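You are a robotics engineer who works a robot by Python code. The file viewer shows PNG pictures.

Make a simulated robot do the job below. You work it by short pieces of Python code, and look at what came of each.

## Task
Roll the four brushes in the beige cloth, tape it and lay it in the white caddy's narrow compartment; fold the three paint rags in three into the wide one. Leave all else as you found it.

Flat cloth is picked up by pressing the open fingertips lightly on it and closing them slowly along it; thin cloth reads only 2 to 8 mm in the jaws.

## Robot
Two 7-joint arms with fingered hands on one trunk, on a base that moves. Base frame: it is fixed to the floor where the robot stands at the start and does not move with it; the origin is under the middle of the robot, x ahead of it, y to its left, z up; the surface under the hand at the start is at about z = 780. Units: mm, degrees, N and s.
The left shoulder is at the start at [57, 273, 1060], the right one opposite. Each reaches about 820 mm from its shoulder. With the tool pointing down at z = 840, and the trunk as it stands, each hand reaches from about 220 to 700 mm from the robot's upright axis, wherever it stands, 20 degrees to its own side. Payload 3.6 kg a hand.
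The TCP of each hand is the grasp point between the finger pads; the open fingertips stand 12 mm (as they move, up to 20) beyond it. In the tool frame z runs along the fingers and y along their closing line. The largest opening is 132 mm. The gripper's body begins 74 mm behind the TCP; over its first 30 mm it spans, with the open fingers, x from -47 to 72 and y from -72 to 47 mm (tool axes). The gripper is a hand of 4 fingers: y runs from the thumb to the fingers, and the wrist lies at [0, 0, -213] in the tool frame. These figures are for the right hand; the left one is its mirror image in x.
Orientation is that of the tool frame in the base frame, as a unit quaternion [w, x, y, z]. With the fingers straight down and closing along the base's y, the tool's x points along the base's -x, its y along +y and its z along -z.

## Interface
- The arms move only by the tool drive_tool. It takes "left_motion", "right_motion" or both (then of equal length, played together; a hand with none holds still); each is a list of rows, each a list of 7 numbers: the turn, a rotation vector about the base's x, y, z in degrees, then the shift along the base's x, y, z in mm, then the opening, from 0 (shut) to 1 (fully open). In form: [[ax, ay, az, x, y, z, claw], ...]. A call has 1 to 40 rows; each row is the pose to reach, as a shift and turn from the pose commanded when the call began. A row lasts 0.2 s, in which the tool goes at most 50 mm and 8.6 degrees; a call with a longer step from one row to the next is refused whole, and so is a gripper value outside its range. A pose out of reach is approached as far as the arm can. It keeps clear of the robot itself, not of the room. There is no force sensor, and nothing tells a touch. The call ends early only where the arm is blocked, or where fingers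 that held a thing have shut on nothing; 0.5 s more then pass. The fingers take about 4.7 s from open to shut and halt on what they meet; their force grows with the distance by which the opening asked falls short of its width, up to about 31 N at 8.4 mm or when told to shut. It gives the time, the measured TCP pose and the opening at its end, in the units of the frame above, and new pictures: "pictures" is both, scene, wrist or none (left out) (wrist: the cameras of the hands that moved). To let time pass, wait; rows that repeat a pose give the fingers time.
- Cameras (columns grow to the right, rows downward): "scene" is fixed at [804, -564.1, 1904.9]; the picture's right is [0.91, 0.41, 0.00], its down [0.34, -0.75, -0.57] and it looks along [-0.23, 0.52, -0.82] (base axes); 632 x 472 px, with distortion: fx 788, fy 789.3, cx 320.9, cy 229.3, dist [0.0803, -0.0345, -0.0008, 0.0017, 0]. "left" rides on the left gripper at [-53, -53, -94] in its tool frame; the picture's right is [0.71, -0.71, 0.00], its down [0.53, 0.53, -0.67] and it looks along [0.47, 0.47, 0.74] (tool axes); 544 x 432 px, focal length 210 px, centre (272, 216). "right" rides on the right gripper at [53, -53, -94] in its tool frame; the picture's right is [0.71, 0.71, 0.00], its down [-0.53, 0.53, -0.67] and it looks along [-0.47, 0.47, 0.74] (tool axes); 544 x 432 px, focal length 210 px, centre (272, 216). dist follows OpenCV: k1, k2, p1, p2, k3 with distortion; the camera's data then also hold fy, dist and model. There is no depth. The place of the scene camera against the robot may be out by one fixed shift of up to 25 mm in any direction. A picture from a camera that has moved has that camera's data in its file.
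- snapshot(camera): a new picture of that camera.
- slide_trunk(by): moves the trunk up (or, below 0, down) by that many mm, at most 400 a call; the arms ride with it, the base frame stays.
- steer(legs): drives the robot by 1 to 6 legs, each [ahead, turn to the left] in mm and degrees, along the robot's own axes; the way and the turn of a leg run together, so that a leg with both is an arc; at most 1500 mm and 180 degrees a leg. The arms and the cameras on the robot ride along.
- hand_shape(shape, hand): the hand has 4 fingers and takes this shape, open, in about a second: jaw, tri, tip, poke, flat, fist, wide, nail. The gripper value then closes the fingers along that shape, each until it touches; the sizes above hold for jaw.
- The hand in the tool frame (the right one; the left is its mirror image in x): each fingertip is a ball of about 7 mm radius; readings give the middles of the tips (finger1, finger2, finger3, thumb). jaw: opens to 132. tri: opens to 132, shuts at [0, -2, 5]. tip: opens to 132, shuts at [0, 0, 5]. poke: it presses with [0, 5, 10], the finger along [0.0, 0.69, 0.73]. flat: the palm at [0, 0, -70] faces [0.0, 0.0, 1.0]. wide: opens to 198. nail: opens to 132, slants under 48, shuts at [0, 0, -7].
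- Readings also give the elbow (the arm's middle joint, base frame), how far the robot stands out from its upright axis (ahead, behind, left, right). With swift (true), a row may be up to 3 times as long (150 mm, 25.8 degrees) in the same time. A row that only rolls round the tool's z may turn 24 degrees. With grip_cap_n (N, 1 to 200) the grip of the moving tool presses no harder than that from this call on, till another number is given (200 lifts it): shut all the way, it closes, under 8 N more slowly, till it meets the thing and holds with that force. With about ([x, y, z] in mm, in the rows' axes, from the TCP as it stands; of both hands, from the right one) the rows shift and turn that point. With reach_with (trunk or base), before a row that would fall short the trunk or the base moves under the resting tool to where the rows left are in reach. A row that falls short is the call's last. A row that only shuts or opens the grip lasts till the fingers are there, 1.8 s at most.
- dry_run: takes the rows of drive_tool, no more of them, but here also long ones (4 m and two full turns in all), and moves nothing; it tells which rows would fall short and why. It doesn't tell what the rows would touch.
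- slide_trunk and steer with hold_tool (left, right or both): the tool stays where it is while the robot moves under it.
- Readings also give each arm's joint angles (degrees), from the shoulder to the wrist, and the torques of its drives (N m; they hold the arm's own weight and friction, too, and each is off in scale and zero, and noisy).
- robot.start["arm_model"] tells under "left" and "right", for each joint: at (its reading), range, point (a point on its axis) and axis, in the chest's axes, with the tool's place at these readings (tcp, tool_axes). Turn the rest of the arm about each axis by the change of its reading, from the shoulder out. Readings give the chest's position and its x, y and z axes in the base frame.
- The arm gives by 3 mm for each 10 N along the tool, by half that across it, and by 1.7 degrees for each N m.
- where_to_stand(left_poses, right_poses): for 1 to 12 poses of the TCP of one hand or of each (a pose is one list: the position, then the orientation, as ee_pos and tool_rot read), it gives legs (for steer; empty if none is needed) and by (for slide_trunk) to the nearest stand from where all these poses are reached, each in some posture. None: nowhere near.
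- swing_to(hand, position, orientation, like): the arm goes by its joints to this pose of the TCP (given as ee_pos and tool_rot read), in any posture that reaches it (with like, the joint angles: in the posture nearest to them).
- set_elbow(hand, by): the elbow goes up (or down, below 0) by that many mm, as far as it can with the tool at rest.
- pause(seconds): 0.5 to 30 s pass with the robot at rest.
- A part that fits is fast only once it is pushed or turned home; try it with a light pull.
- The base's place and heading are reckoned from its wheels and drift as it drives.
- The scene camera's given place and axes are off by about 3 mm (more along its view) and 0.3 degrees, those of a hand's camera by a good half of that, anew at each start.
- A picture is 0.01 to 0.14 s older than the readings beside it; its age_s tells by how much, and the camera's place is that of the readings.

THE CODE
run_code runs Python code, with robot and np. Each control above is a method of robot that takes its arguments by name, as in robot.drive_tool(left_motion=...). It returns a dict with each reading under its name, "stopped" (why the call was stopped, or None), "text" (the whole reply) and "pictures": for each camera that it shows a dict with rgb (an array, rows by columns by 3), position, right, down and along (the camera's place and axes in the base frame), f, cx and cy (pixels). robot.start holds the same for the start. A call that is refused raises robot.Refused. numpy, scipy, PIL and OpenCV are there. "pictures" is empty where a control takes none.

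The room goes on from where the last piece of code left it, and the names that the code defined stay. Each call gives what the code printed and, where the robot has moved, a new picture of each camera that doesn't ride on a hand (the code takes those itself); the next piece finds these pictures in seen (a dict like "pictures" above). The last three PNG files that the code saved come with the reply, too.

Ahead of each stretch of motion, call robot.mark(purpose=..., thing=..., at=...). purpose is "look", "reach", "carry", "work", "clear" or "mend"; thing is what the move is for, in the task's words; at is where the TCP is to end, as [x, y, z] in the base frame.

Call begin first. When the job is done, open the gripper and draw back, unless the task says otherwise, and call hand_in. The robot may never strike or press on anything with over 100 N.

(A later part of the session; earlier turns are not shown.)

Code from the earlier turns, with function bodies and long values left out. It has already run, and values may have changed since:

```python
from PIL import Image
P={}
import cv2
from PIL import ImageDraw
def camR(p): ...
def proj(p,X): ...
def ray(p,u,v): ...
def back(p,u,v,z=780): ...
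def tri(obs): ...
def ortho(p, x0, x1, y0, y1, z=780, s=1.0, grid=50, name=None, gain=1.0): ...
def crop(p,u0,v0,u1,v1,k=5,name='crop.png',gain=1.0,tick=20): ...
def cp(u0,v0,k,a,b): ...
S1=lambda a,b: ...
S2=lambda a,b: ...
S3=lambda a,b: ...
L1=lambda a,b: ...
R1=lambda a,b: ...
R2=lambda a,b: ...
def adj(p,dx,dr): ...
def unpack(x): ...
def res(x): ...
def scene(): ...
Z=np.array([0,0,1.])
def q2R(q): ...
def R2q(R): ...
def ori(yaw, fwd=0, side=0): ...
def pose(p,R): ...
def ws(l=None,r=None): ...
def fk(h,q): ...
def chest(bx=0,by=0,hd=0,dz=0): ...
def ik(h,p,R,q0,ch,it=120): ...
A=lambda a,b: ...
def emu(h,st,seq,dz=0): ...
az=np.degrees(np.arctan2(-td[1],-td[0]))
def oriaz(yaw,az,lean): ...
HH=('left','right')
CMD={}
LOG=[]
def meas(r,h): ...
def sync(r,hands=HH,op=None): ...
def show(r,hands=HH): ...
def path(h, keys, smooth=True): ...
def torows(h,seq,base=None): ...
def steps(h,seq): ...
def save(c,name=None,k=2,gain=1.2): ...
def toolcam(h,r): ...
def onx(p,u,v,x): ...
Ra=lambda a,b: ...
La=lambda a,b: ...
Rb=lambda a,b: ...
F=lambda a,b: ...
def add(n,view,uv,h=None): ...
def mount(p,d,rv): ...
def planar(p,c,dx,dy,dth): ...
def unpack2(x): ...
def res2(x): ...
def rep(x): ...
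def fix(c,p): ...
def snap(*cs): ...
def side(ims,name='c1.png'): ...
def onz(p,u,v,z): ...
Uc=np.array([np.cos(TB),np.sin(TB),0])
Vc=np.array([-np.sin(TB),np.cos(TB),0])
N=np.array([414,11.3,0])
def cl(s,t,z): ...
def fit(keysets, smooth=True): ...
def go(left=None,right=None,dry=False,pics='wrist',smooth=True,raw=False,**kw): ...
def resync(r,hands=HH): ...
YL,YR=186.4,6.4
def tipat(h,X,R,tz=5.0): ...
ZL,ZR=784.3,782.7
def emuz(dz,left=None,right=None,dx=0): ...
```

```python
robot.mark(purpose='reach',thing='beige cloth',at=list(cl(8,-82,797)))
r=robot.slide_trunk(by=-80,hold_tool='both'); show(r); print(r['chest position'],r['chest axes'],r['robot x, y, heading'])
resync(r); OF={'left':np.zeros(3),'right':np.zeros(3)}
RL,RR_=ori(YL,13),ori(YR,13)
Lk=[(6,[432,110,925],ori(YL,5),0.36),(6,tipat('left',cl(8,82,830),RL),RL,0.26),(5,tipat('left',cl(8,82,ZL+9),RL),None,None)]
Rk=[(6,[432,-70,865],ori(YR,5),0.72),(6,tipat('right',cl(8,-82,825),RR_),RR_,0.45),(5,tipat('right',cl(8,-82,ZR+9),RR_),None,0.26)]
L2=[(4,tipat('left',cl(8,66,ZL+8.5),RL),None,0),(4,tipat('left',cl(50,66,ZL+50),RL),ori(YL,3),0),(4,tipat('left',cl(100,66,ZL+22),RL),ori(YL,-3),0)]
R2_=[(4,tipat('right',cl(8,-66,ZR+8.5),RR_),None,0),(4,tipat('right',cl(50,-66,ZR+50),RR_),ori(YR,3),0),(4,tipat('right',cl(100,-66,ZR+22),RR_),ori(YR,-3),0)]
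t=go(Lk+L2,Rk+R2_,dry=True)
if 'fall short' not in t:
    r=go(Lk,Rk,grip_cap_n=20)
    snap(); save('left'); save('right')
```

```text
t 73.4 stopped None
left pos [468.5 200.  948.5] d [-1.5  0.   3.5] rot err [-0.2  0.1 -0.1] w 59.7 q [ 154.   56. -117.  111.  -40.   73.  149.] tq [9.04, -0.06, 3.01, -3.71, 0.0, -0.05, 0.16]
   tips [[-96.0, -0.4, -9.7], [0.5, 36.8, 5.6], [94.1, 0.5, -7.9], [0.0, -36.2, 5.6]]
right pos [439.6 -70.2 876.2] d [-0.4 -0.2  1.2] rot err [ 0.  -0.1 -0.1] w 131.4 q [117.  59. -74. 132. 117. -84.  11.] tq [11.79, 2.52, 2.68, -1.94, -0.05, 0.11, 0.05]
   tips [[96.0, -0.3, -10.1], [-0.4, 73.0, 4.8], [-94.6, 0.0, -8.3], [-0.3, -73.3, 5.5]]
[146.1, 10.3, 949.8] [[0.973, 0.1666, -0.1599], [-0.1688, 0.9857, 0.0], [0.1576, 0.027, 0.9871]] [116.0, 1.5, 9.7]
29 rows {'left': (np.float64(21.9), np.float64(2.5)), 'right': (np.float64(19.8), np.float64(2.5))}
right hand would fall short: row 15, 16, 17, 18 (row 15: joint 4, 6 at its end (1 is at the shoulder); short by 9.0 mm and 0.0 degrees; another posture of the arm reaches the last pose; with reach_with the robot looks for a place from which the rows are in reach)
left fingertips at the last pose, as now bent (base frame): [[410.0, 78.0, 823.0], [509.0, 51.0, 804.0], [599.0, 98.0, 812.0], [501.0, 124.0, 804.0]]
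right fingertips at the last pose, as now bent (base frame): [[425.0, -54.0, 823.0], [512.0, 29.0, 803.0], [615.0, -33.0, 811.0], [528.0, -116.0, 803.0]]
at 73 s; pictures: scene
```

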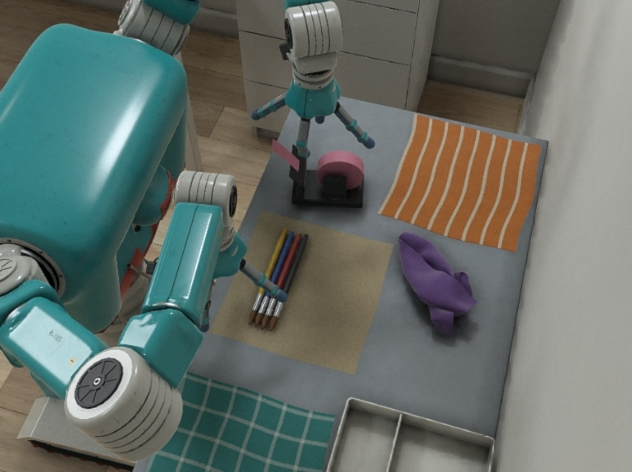

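```python
RL,RR_=ori(YL,10),ori(YR,8)
Lk=[(6,[432,110,925],ori(YL,5),0.36),(6,tipat('left',cl(8,82,830),RL),RL,0.26),(5,tipat('left',cl(8,82,ZL+9),RL),None,None)]
Rk=[(6,[434,-70,865],ori(YR,4),0.72),(6,tipat('right',cl(8,-82,825),RR_),RR_,0.45),(5,tipat('right',cl(8,-82,ZR+9),RR_),None,0.26)]
L2=[(4,tipat('left',cl(8,66,ZL+8.5),RL),None,0),(4,tipat('left',cl(50,66,ZL+50),RL),ori(YL,3),0),(4,tipat('left',cl(100,66,ZL+22),RL),ori(YL,-3),0)]
R2_=[(4,tipat('right',cl(8,-66,ZR+8.5),RR_),None,0),(4,tipat('right',cl(50,-66,ZR+50),RR_),ori(YR,3),0),(4,tipat('right',cl(100,-66,ZR+22),RR_),ori(YR,-3),0)]
t=go(Lk+L2,Rk+R2_,dry=True)
if 'fall short' not in t:
    r=go(Lk,Rk,grip_cap_n=20)
    snap(); save('left'); save('right')
```

```text
29 rows {'left': (np.float64(22.0), np.float64(1.8)), 'right': (np.float64(19.8), np.float64(1.5))}
every row is in reach
left fingertips at the last pose, as now bent (base frame): [[411.0, 78.0, 823.0], [509.0, 51.0, 804.0], [599.0, 98.0, 812.0], [501.0, 124.0, 804.0]]
right fingertips at the last pose, as now bent (base frame): [[426.0, -54.0, 823.0], [512.0, 29.0, 803.0], [615.0, -33.0, 811.0], [529.0, -116.0, 803.0]]
t 78.0 stopped None
left pos [412.4  93.7 796.4] d [ 0.5  0.1 -1.8] rot err [ 0.3  0.2 -0.3] w 32.8 q [ 165.   21. -127.  128.  -43.   26.  174.] tq [7.41, 5.96, 0.79, -2.66, 0.08, 0.0, 0.16]
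   tips [[-96.0, -0.4, -9.7], [-0.1, 24.8, 5.0], [93.1, -0.4, -6.8], [0.1, -23.4, 6.8]]
right pos [431.6 -69.3 795. ] d [ 1.2  0.1 -1.7] rot err [-0.2  0.1 -0.1] w 33.9 q [112.  53. -82. 142.  95. -79.  26.] tq [12.18, 3.97, 2.99, -0.66, -0.01, -0.06, 0.06]
   tips [[92.1, 1.0, -5.5], [-0.3, 23.4, 5.2], [-95.8, -0.1, -7.6], [-0.7, -24.3, 4.6]]
at 78 s; pictures: scene, left.png, right.png
```

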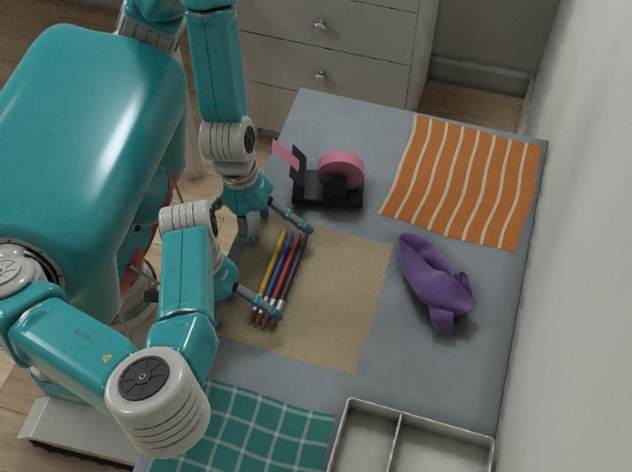

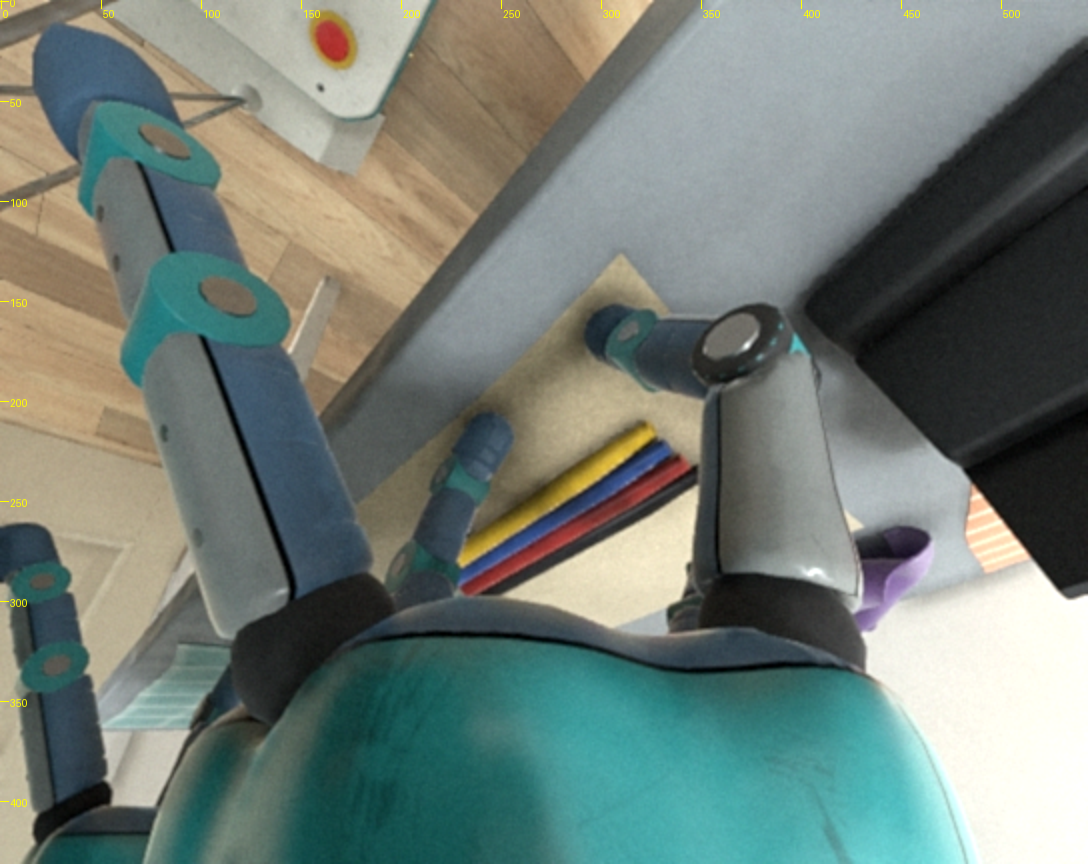

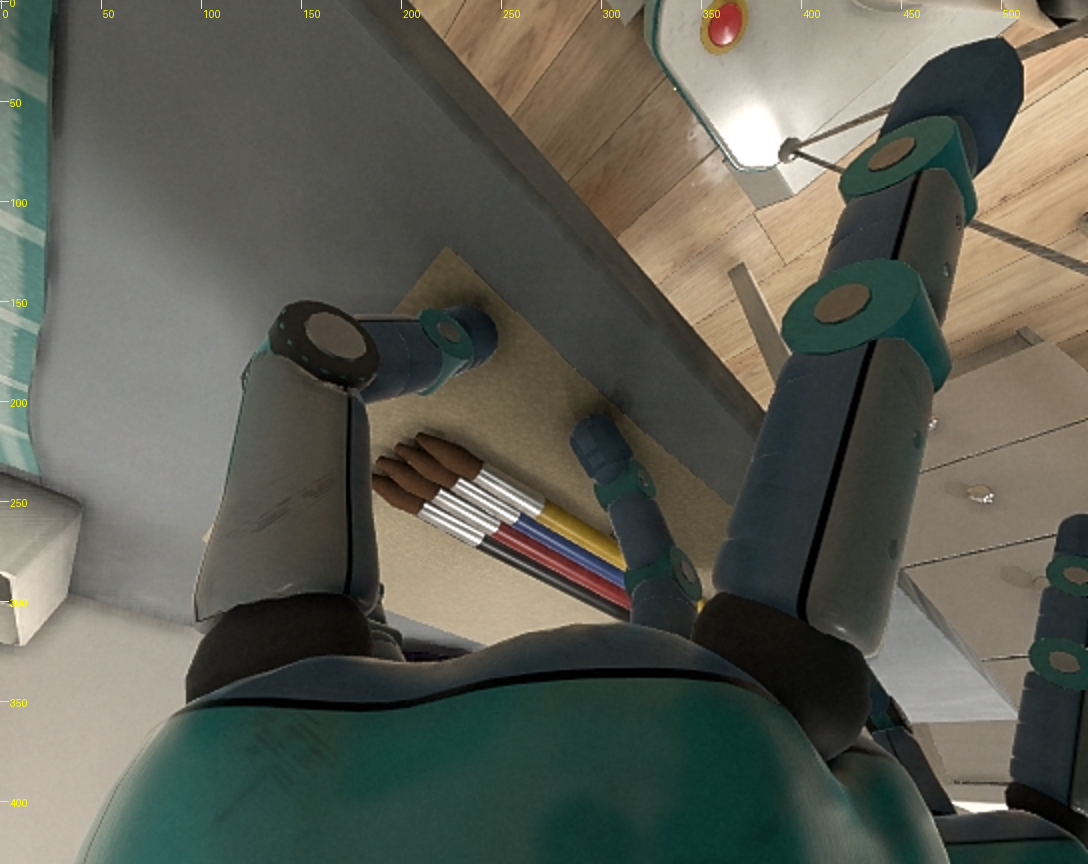

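```python
r=go([(2,CMD['left'][0]-Z*2,None,None)],[(2,CMD['right'][0]-Z*2,None,None)])
snap(); side([crop(P['left'],180,100,380,280,k=3,name=None),crop(P['right'],170,100,370,280,k=3,name=None,gain=1.6)])
```

```text
t 79.1 stopped None
left pos [412.2  93.3 795.4] d [ 0.3 -0.3 -0.8] rot err [ 0.3  0.2 -0.3] w 35.5 q [ 165.   21. -127.  128.  -43.   25.  174.] tq [6.81, 4.73, 0.23, -2.06, 0.08, -0.04, 0.16]
   tips [[-96.0, -0.4, -9.7], [-0.1, 24.8, 5.0], [93.1, -0.4, -6.8], [0.2, -24.7, 5.3]]
right pos [431.5 -69.6 794.1] d [ 1.1 -0.2 -0.6] rot err [-0.1  0.1 -0.1] w 35.5 q [111.  53. -82. 142.  95. -78.  26.] tq [11.5, 2.96, 2.04, -0.35, 0.12, -0.03, 0.02]
   tips [[92.1, 1.0, -5.5], [-0.3, 23.4, 5.2], [-95.8, -0.1, -7.6], [-0.7, -24.3, 4.6]]
at 79 s; pictures: scene, c1.png
```

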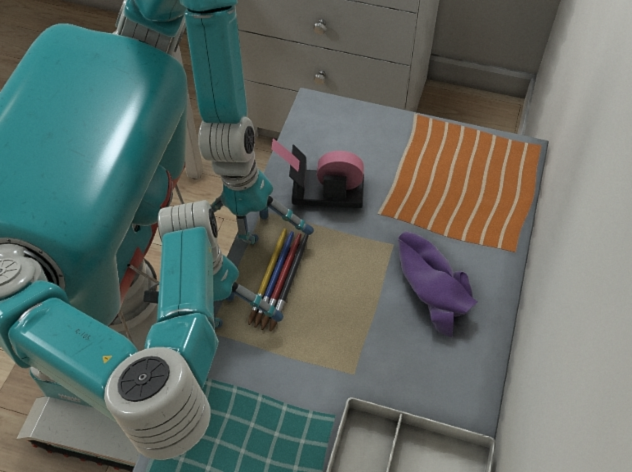

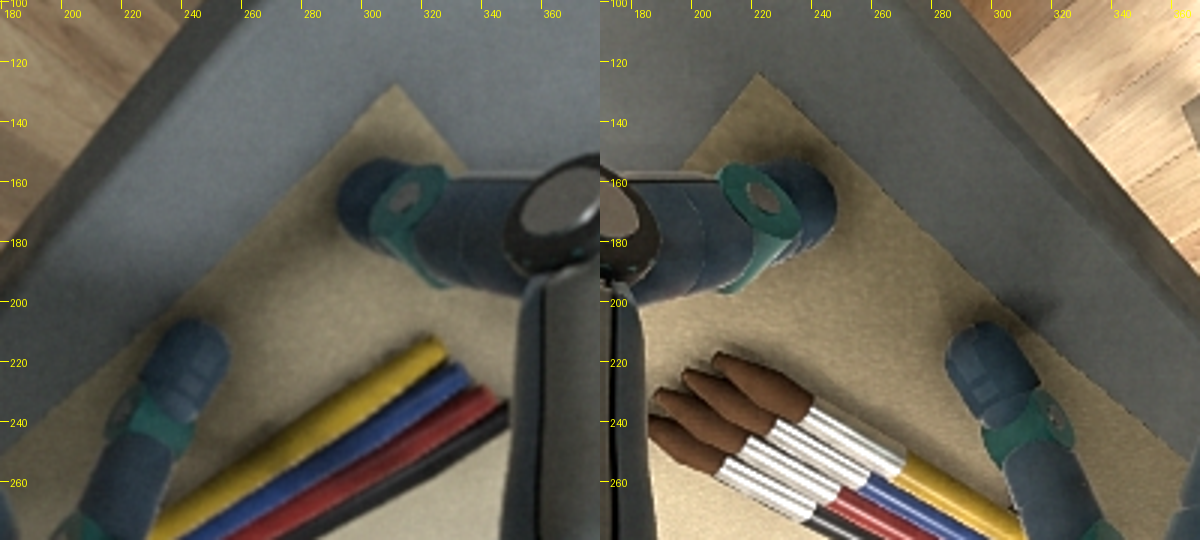

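```python
robot.mark(purpose='reach',thing='beige cloth',at=list(cl(8,-66,795)))
r=go([(10,CMD['left'][0]-Vc*15,None,0.02),(1,None,None,0.0)],[(10,CMD['right'][0]+Vc*15,None,0.02),(1,None,None,0.0)],smooth=False)
snap(); save('left'); save('right')
```

```text
t 86.4 stopped None
left pos [413.5  77.6 797.6] d [-0.1 -1.1  1.4] rot err [-0.3 -0.   0. ] w 0.0 q [ 165.   20. -126.  126.  -41.   26.  174.] tq [5.07, 3.87, -0.04, -1.49, 0.13, 0.08, 0.1]
   tips [[-75.2, -0.1, 4.4], [-0.6, 1.7, 8.2], [75.1, -0.8, 4.6], [-0.6, -4.5, 6.7]]
right pos [428.5 -53.9 796.9] d [-0.2  0.6  2.2] rot err [ 0.2 -0.   0. ] w 0.0 q [112.  50. -82. 140.  96. -79.  27.] tq [9.99, 3.11, 1.19, -0.77, -0.04, -0.11, 0.05]
   tips [[75.3, -0.3, 3.5], [-0.7, 2.7, 8.1], [-82.3, -0.2, 0.5], [0.1, -4.1, 7.1]]
at 87 s; pictures: scene, left.png, right.png
```

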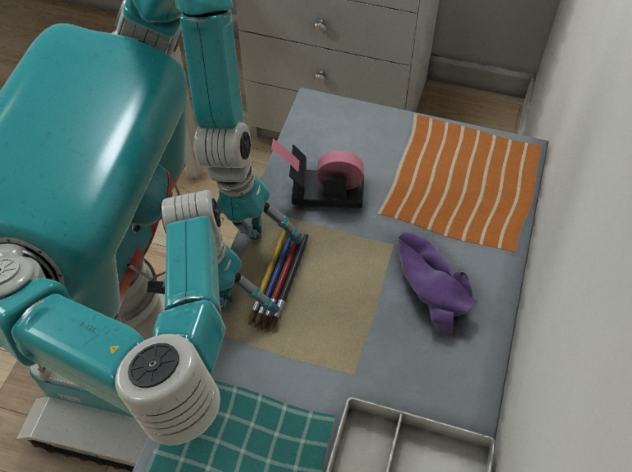

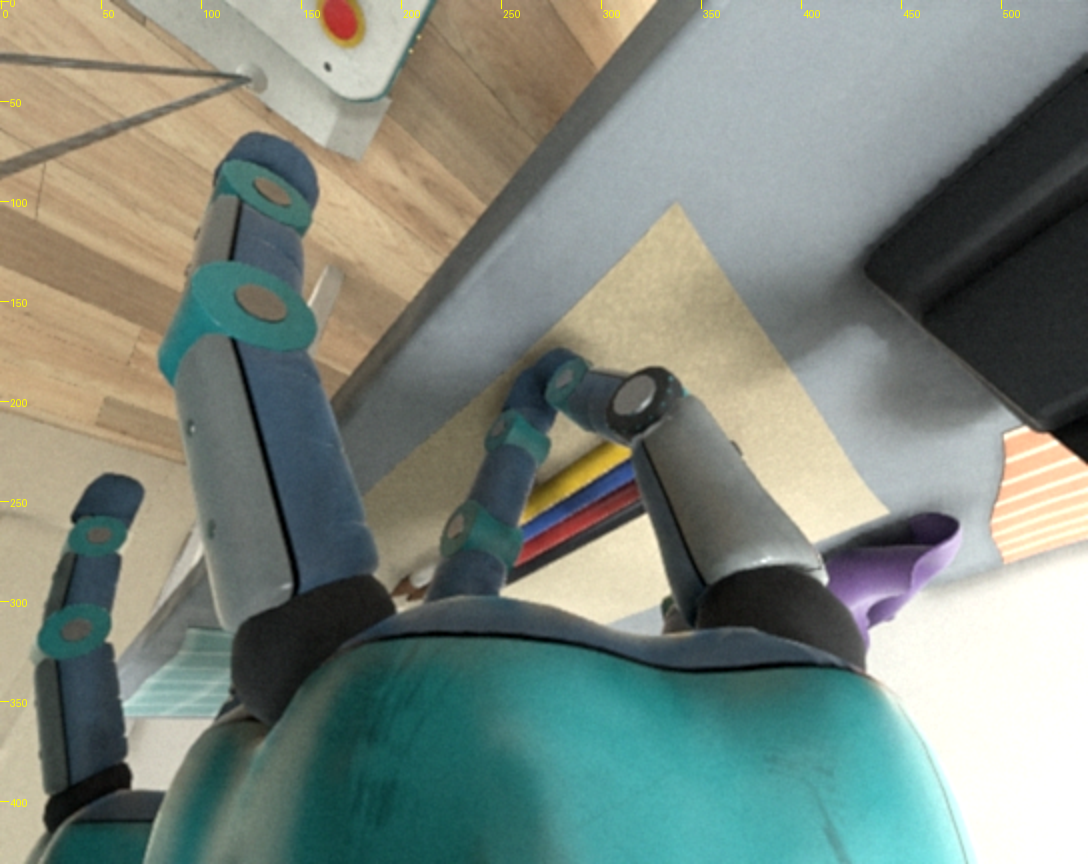

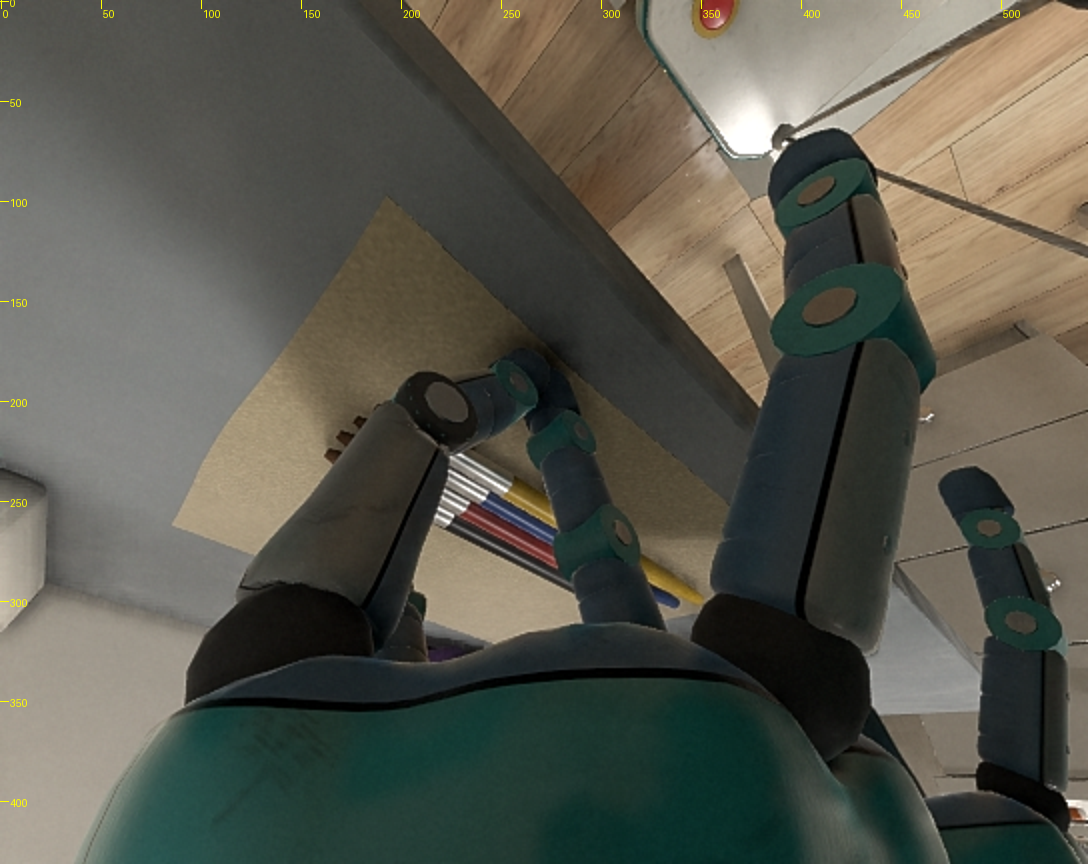

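```python
Pa={h:fix(h,LOG[-2]['pictures'][h]) for h in HH}
ims=[]
for h,y0,y1 in(('left',30,160),('right',-135,-5)):
    ims.append(ortho(Pa[h],370,500,y0,y1,z=(ZL if h=='left' else ZR)+1,s=5,grid=10,gain=1.2 if h=='left' else 1.9))
    ims.append(ortho(P[h],370,500,y0,y1,z=(ZL if h=='left' else ZR)+1,s=5,grid=10,gain=1.2 if h=='left' else 1.9))
side(ims[:2],'c1.png'); side(ims[2:],'c2.png')
side([crop(P['left'],220,140,340,250,k=6,name=None),crop(P['right'],210,140,330,250,k=6,name=None,gain=2.2)],'c3.png')
```

```text
at 87 s; pictures: c1.png, c2.png, c3.png
```

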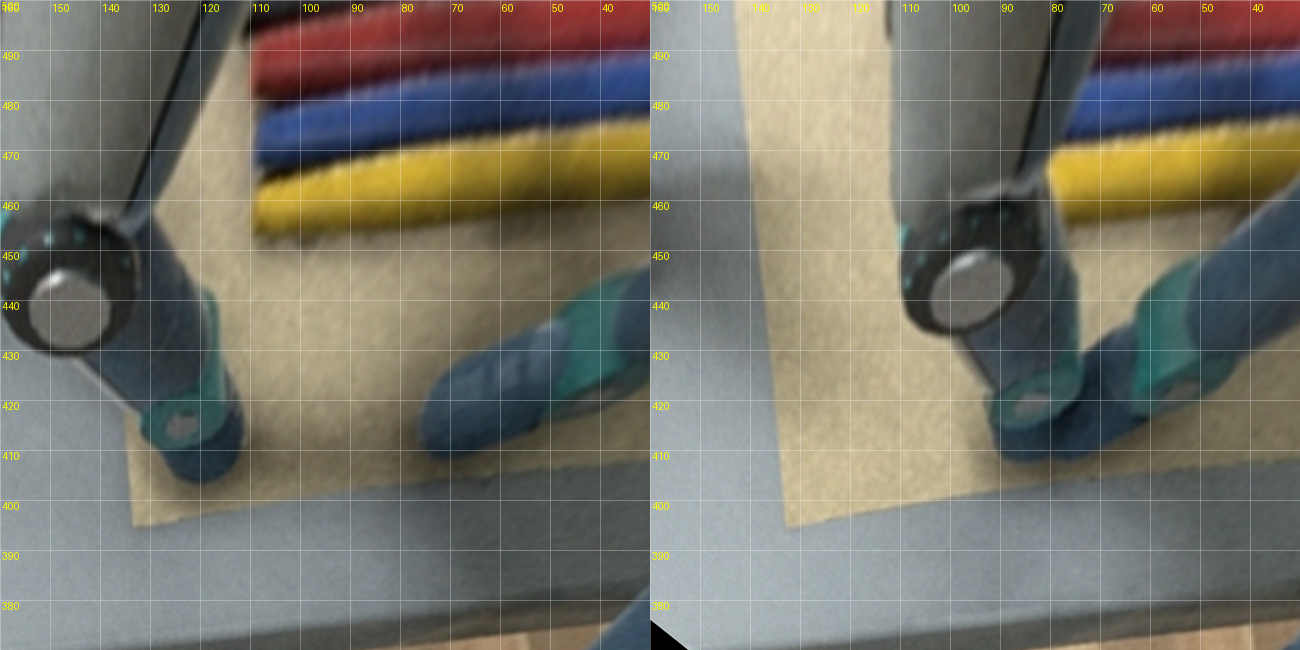

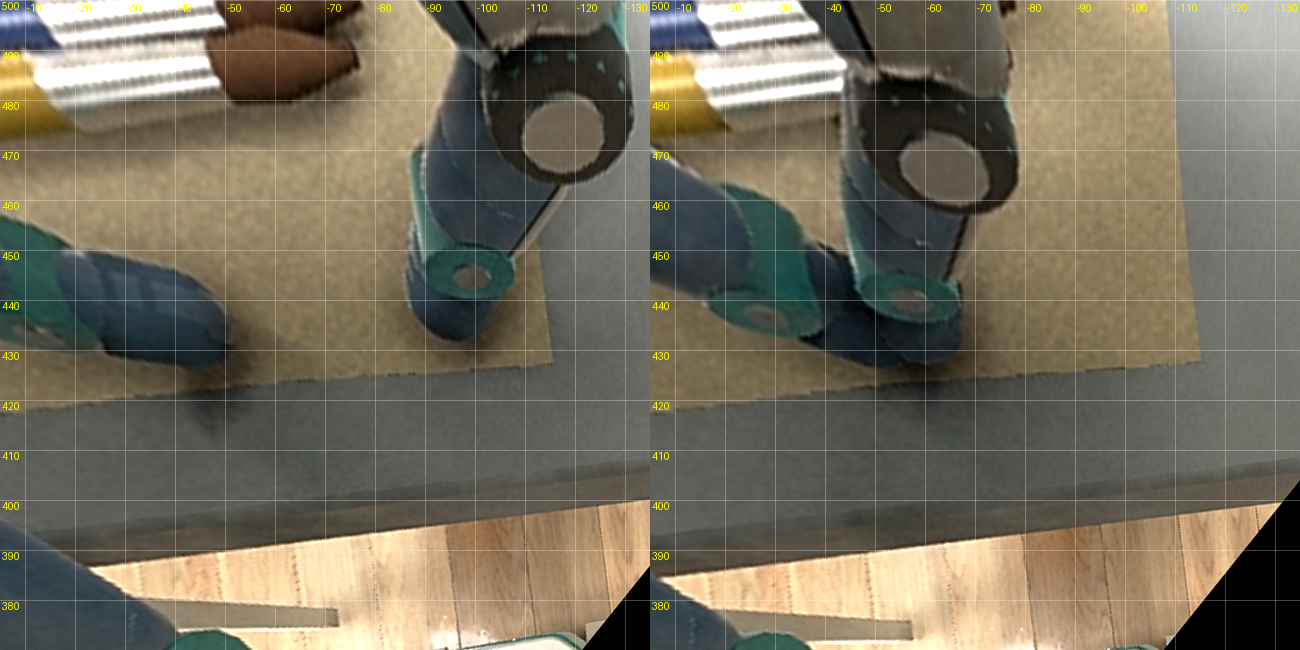

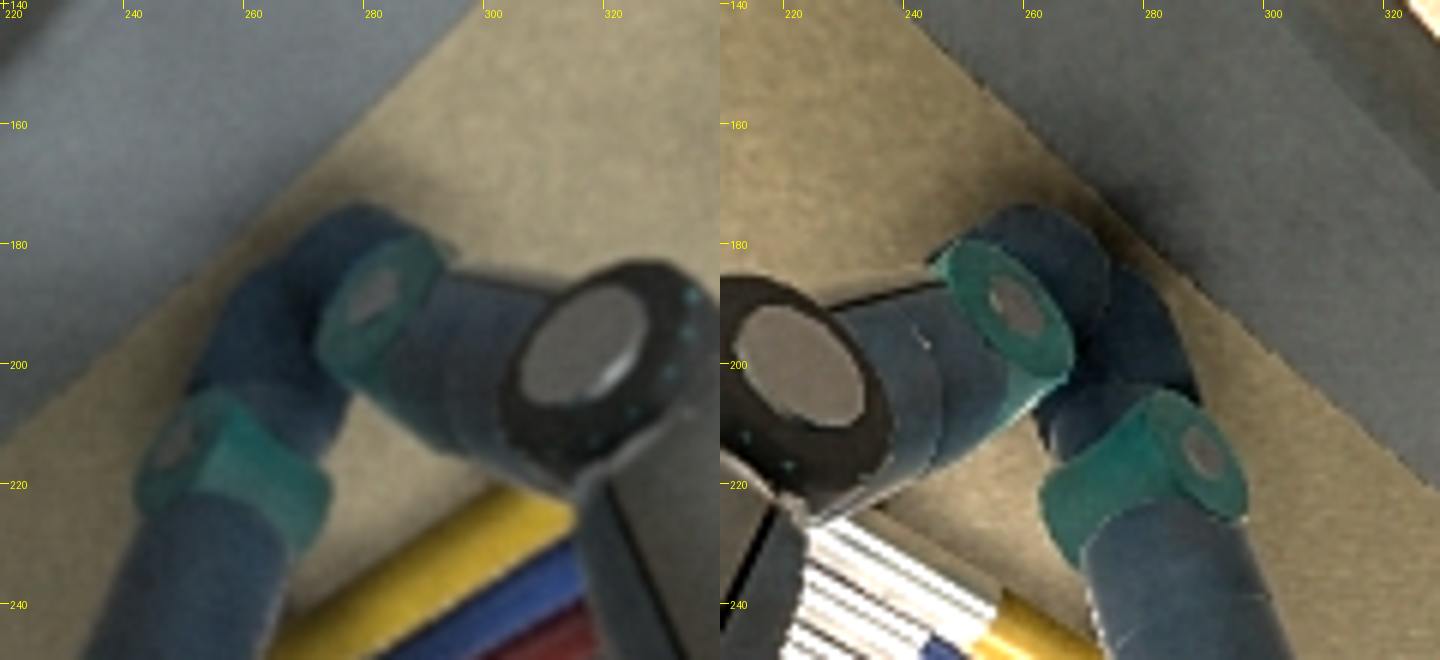

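```python
pics=[(i,h,l['pictures'][h]) for i,l in enumerate(LOG) for h in l['pictures']]
print([(i,h,np.round(p['position']).tolist()) for i,h,p in pics])
def purp(p):
    a=p['rgb'].astype(int); return ((a[...,2]>a[...,1]+20)&(a[...,0]>a[...,1]+12)&(a[...,2]>a[...,0]))
sc=sorted(pics,key=lambda t:-purp(t[2]).sum())[:6]
ims=[]
for i,h,p in sc:
    m=cv2.morphologyEx(purp(p).astype(np.uint8),cv2.MORPH_OPEN,np.ones((3,3))); v,u=np.nonzero(m); print(i,h,m.sum())
    u0,v0=max(0,u.min()-8),max(0,v.min()-8); u1,v1=min(544,u.max()+8),min(432,v.max()+8)
    ims.append(crop(p,u0,v0,u1,v1,k=max(2,min(6,700//(u1-u0))),name=None,gain=1.8))
side(ims[:2],'c1.png'); side(ims[2:4],'c2.png'); side(ims[4:],'c3.png')
```

```text
[(0, 'right', [711.0, -102.0, 955.0]), (0, 'left', [429.0, 396.0, 956.0]), (1, 'right', [735.0, -106.0, 880.0]), (1, 'left', [445.0, 406.0, 880.0]), (2, 'right', [735.0, -105.0, 876.0]), (2, 'left', [446.0, 406.0, 877.0]), (4, 'right', [736.0, -105.0, 934.0]), (4, 'left', [446.0, 405.0, 937.0]), (5, 'right', [572.0, -16.0, 881.0]), (5, 'left', [520.0, 373.0, 1035.0]), (7, 'right', [520.0, -201.0, 929.0]), (7, 'left', [519.0, 73.0, 894.0]), (10, 'right', [560.0, -17.0, 916.0]), (10, 'left', [486.0, 291.0, 1041.0]), (12, 'right', [646.0, -116.0, 985.0]), (13, 'right', [720.0, -127.0, 929.0]), (13, 'left', [411.0, 248.0, 1041.0]), (14, 'right', [720.0, -128.0, 888.0]), (15, 'right', [712.0, -121.0, 926.0]), (17, 'right', [713.0, -81.0, 887.0]), (20, 'right', [709.0, -110.0, 928.0]), (21, 'right', [416.0, 61.0, 911.0]), (24, 'right', [373.0, -130.0, 880.0]), (24, 'left', [339.0, 140.0, 880.0]), (25, 'right', [373.0, -130.0, 879.0]), (25, 'left', [339.0, 139.0, 879.0]), (26, 'right', [370.0, -115.0, 882.0]), (26, 'left', [339.0, 124.0, 881.0])]
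10 left 6906
5 left 3653
12 right 2735
13 left 2184
21 right 1800
0 right 1771
at 87 s; pictures: c1.png, c2.png, c3.png
```

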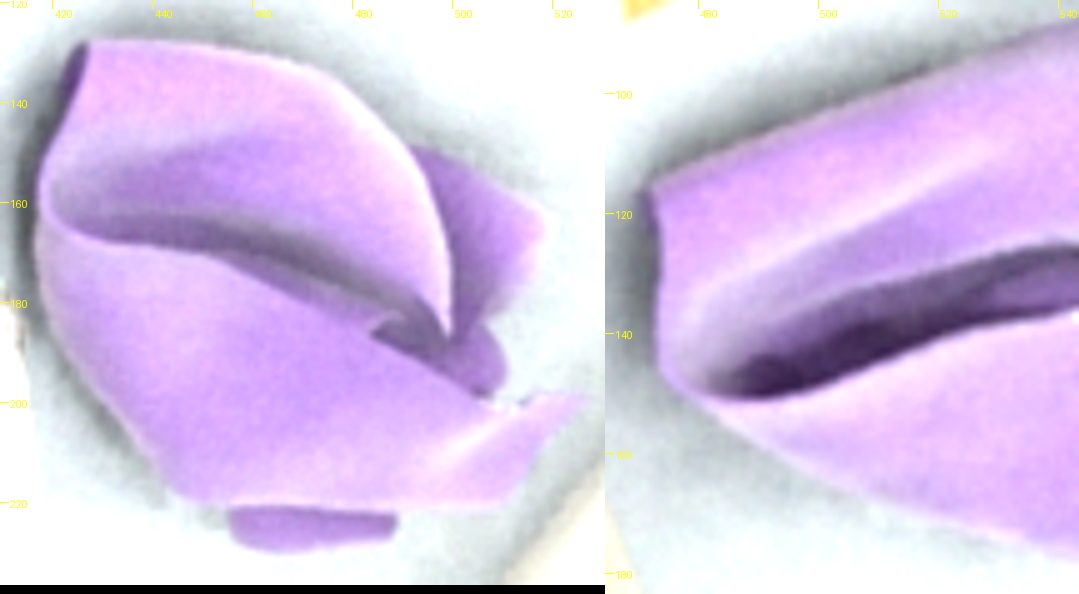

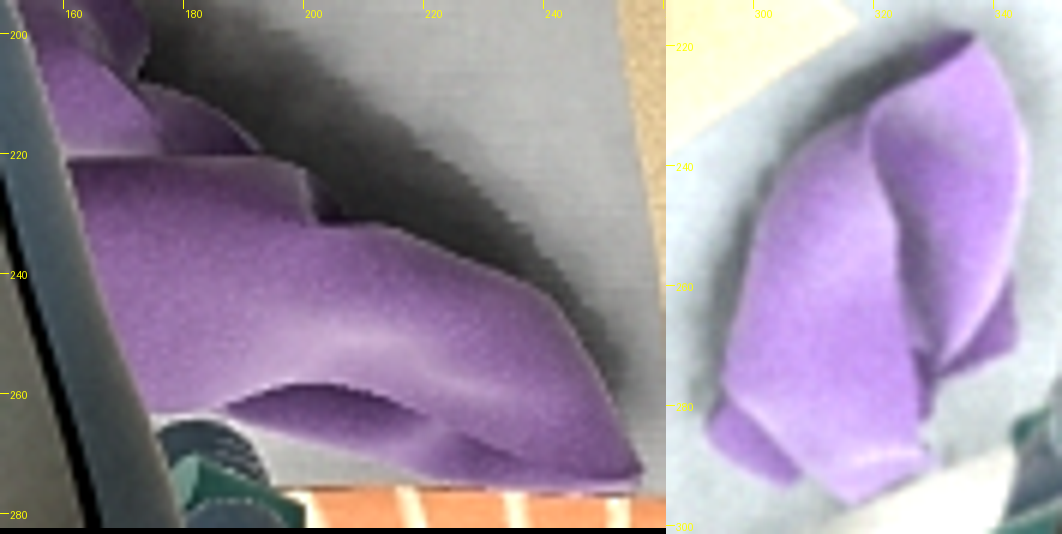

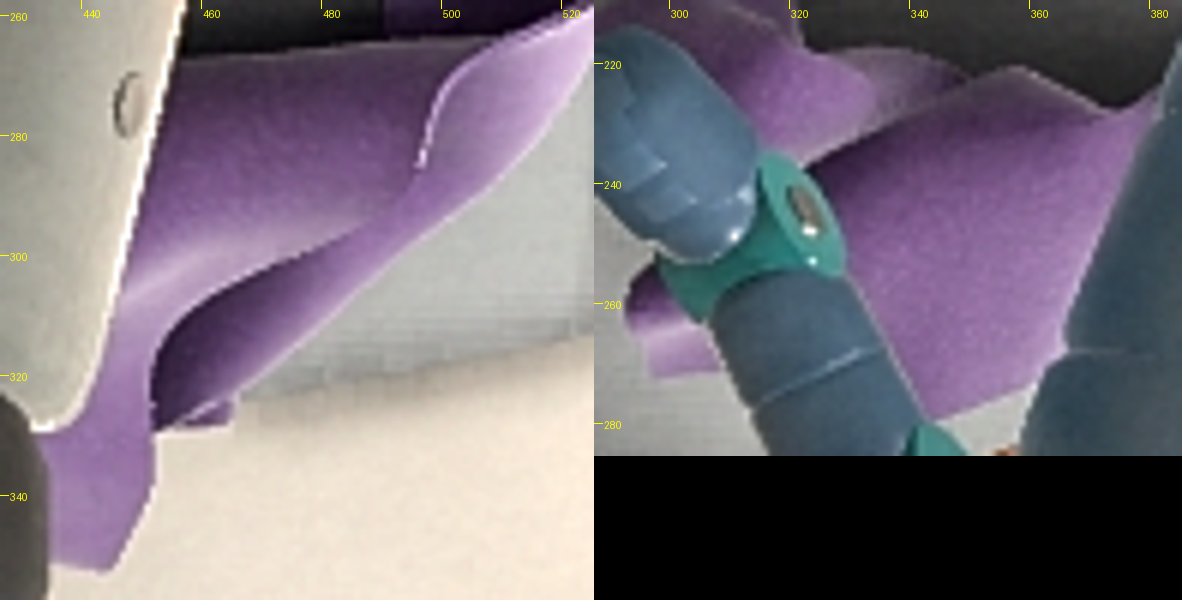

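```python
robot.mark(purpose='mend',thing='beige cloth',at=list(cl(22,-66,797)))
Pb=dict(P)
r=go([(1,CMD['left'][0]+Z*2,None,None),(8,CMD['left'][0]+Z*2+Uc*14,None,None)],[(1,CMD['right'][0]+Z*2.5,None,None),(8,CMD['right'][0]+Z*2.5+Uc*14,None,None)],smooth=False)
snap()
ims=[]
for h,y0,y1 in(('left',30,160),('right',-135,-5)):
    ims.append(ortho(P[h],370,500,y0,y1,z=(ZL if h=='left' else ZR)+1,s=5,grid=10,gain=1.2 if h=='left' else 1.9))
side(ims,'c1.png'); save('right',gain=1.6)
```

```text
t 89.0 stopped None
left pos [427.4  80.4 798.3] d [-0.1  0.2  0.1] rot err [-0.1  0.1  0. ] w 0.0 q [ 164.   20. -127.  124.  -41.   28.  172.] tq [6.85, 5.23, -0.18, -2.64, -0.05, 0.1, 0.12]
   tips [[-75.2, -0.1, 4.4], [-0.6, 1.7, 8.2], [75.1, -0.8, 4.6], [0.2, -3.9, 8.0]]
right pos [442.8 -52.9 797.2] d [0.2 0.  0. ] rot err [-0.1  0.1  0. ] w 0.0 q [112.  51. -82. 138.  96. -79.  24.] tq [11.27, 3.86, 2.11, -0.94, -0.03, -0.1, -0.02]
   tips [[75.3, -0.3, 3.5], [-0.7, 2.7, 8.1], [-82.3, -0.2, 0.5], [0.1, -4.1, 7.1]]
at 89 s; pictures: scene, c1.png, right.png
```

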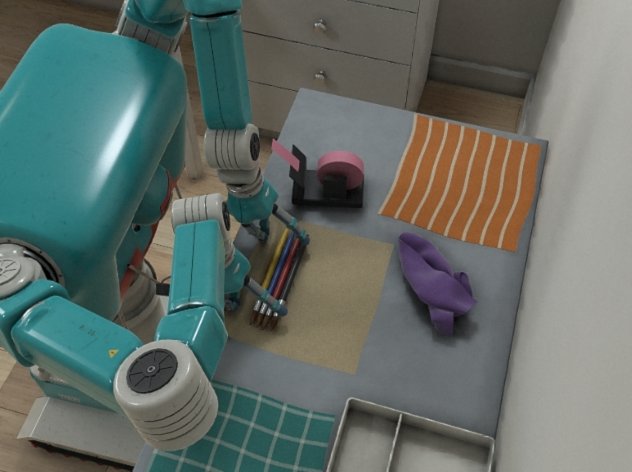

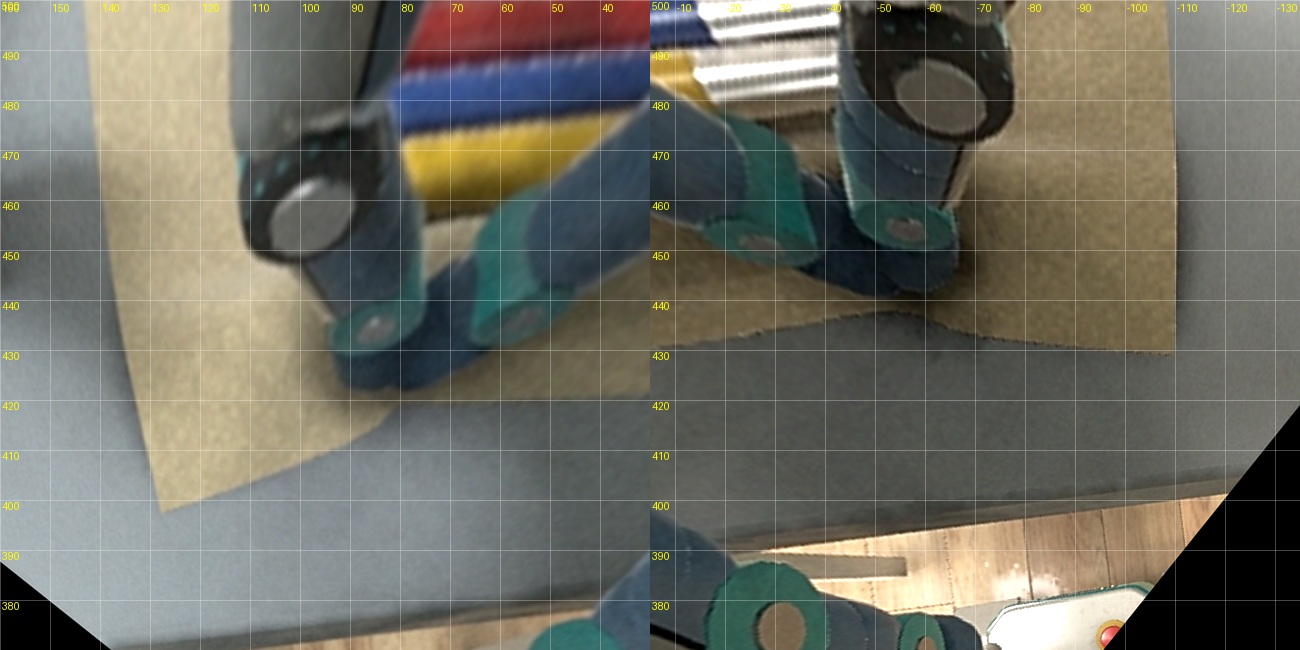

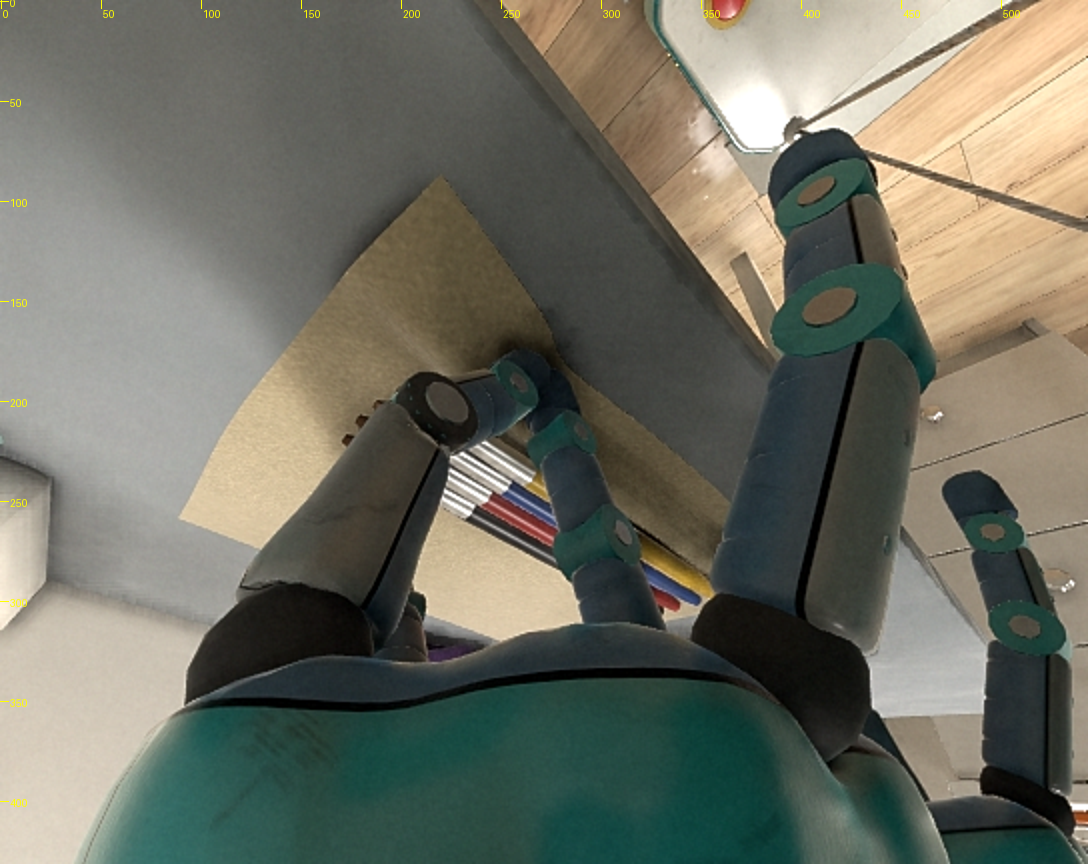

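```python
robot.mark(purpose='work',thing='beige cloth',at=list(cl(24,-66,810)))
r=go([(4,CMD['left'][0]+Z*12+Uc*2,None,None)],[(4,CMD['right'][0]+Z*12+Uc*2,None,None)],smooth=False)
snap(); save('left'); save('right',gain=1.6)
```

```text
t 90.4 stopped None
left pos [429.   80.8 809. ] d [-0.5  0.3 -1.2] rot err [0.  0.1 0. ] w 0.0 q [ 164.   22. -126.  124.  -40.   30.  170.] tq [7.98, 5.68, 0.67, -2.81, 0.09, -0.07, 0.11]
   tips [[-86.7, 0.3, -1.0], [0.7, 5.9, 7.6], [85.4, -0.1, -1.4], [0.2, -5.3, 5.5]]
right pos [445.2 -52.9 808. ] d [ 0.6 -0.2 -1.2] rot err [-0.2  0.1  0. ] w 0.0 q [112.  52. -81. 138.  98. -80.  22.] tq [12.7, 4.07, 2.99, -0.84, -0.03, 0.0, 0.06]
   tips [[86.3, -0.3, -2.0], [-0.2, 5.0, 8.3], [-87.8, 0.4, -1.6], [0.1, -4.1, 7.1]]
at 91 s; pictures: scene, left.png, right.png
```

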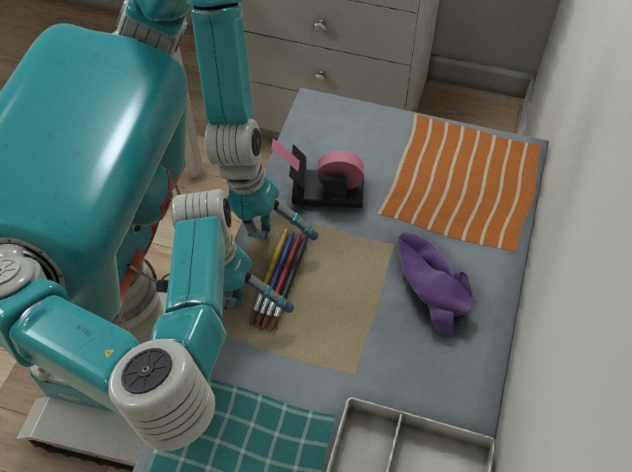

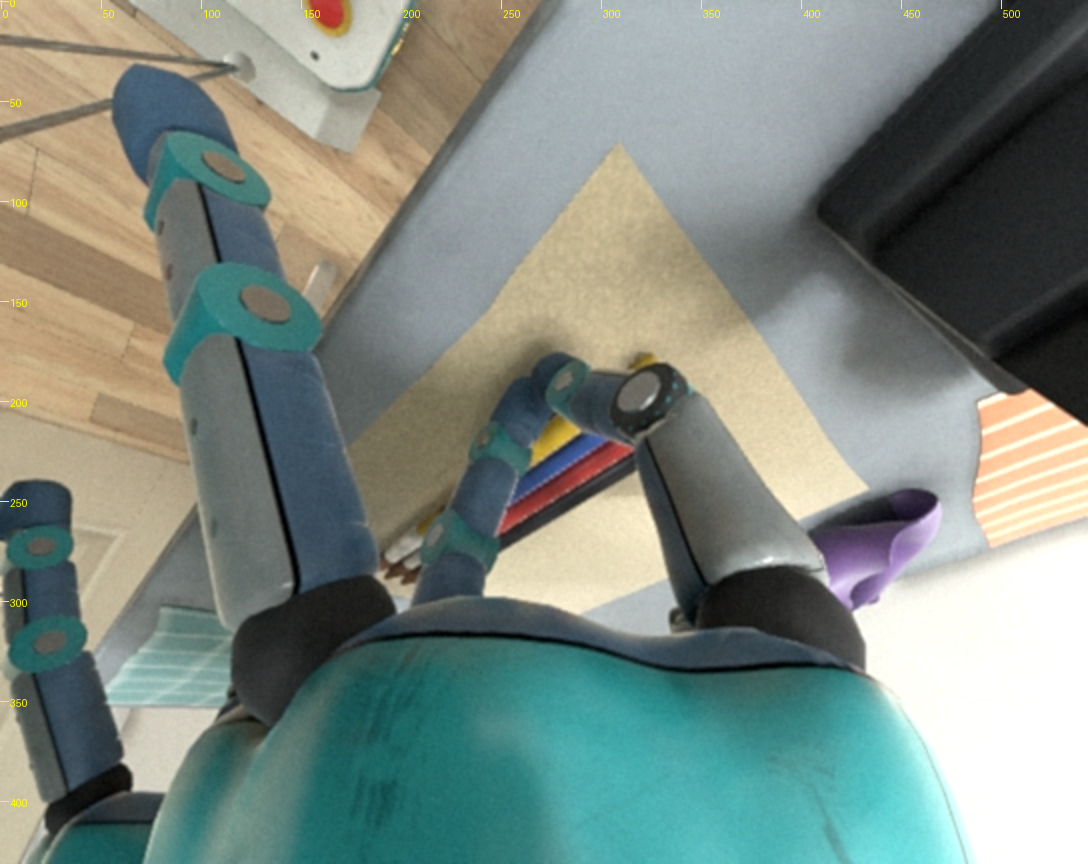

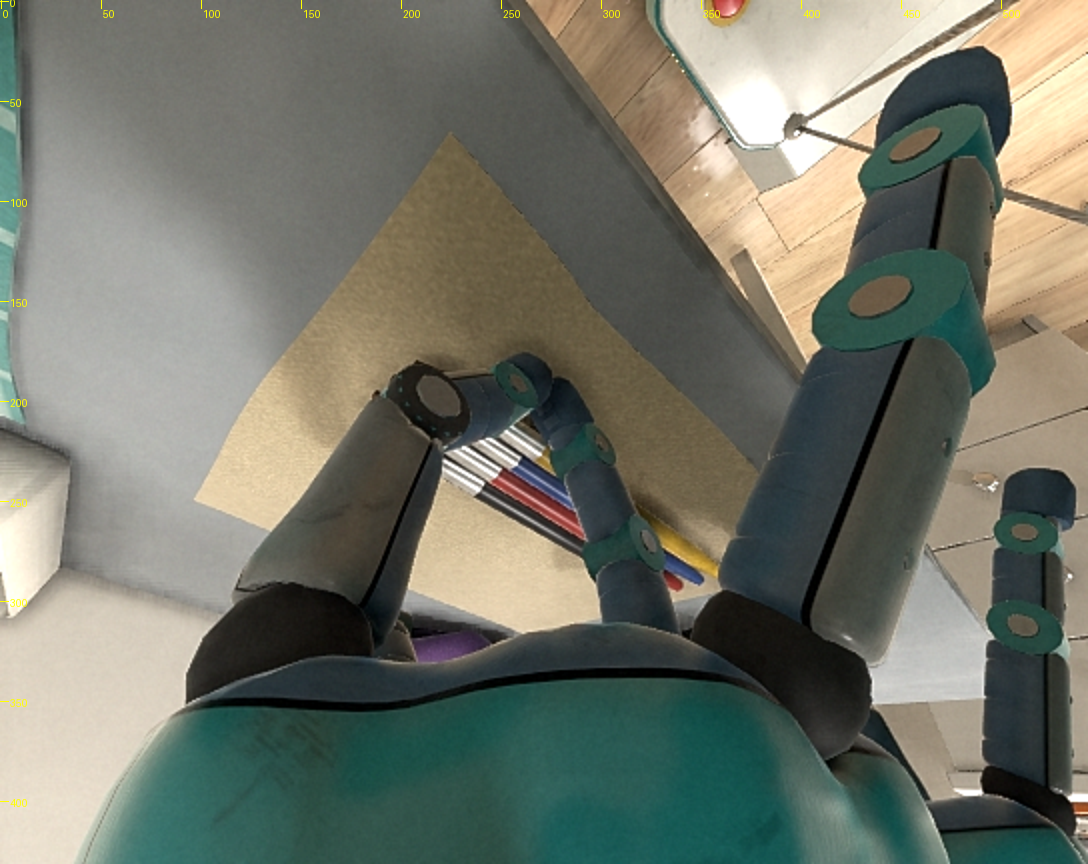

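```python
def tab(p,s0,s1,t0,t1,z,s=4,grid=10,name=None,gain=1.3,N_=None,Uc_=None):
    # top-down view in the cloth frame: up = +s, left = +t
    n=N if N_ is None else N_; u=Uc if Uc_ is None else Uc_; v=np.cross(Z,u)
    ss=np.arange(s1,s0,-1/s); ts=np.arange(t1,t0,-1/s); S,T=np.meshgrid(ss,ts,indexing='ij')
    X=n+S[...,None]*u+T[...,None]*v+Z*z
    uv=np.nan_to_num(proj(p,X),nan=-1000).astype(np.float32)
    im=np.clip(cv2.remap(p['rgb'],uv[...,0],uv[...,1],cv2.INTER_CUBIC).astype(float)*gain,0,255).astype(np.uint8)
    I=Image.fromarray(im); d=ImageDraw.Draw(I,'RGBA')
    if grid:
        for a in range(int(np.ceil(s0/grid))*grid,int(s1)+1,grid):
            d.line([(0,(s1-a)*s),(I.width,(s1-a)*s)],fill=(255,255,255,55)); d.text((2,(s1-a)*s),str(a),fill=(255,255,0,255))
        for b in range(int(np.ceil(t0/grid))*grid,int(t1)+1,grid):
            d.line([((t1-b)*s,0),((t1-b)*s,I.height)],fill=(255,255,255,55)); d.text(((t1-b)*s+2,2),str(b),fill=(255,255,0,255))
    if name: I.save(name)
    return I
def st(X): X=np.asarray(X,float)-N; return np.round([X@Uc,X@Vc,X[2]],1)
side([tab(P['left'],-30,110,0,150,ZL+1,s=4.5,gain=1.1),tab(P['right'],-30,110,-150,0,ZR+1,s=4.5,gain=1.8)])
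print(st(meas(r,'left')[0]),st(meas(r,'right')[0]))
```

```text
[ 22.7  67.4 809. ] [ 23.8 -67.3 808. ]
at 91 s; pictures: c1.png
```

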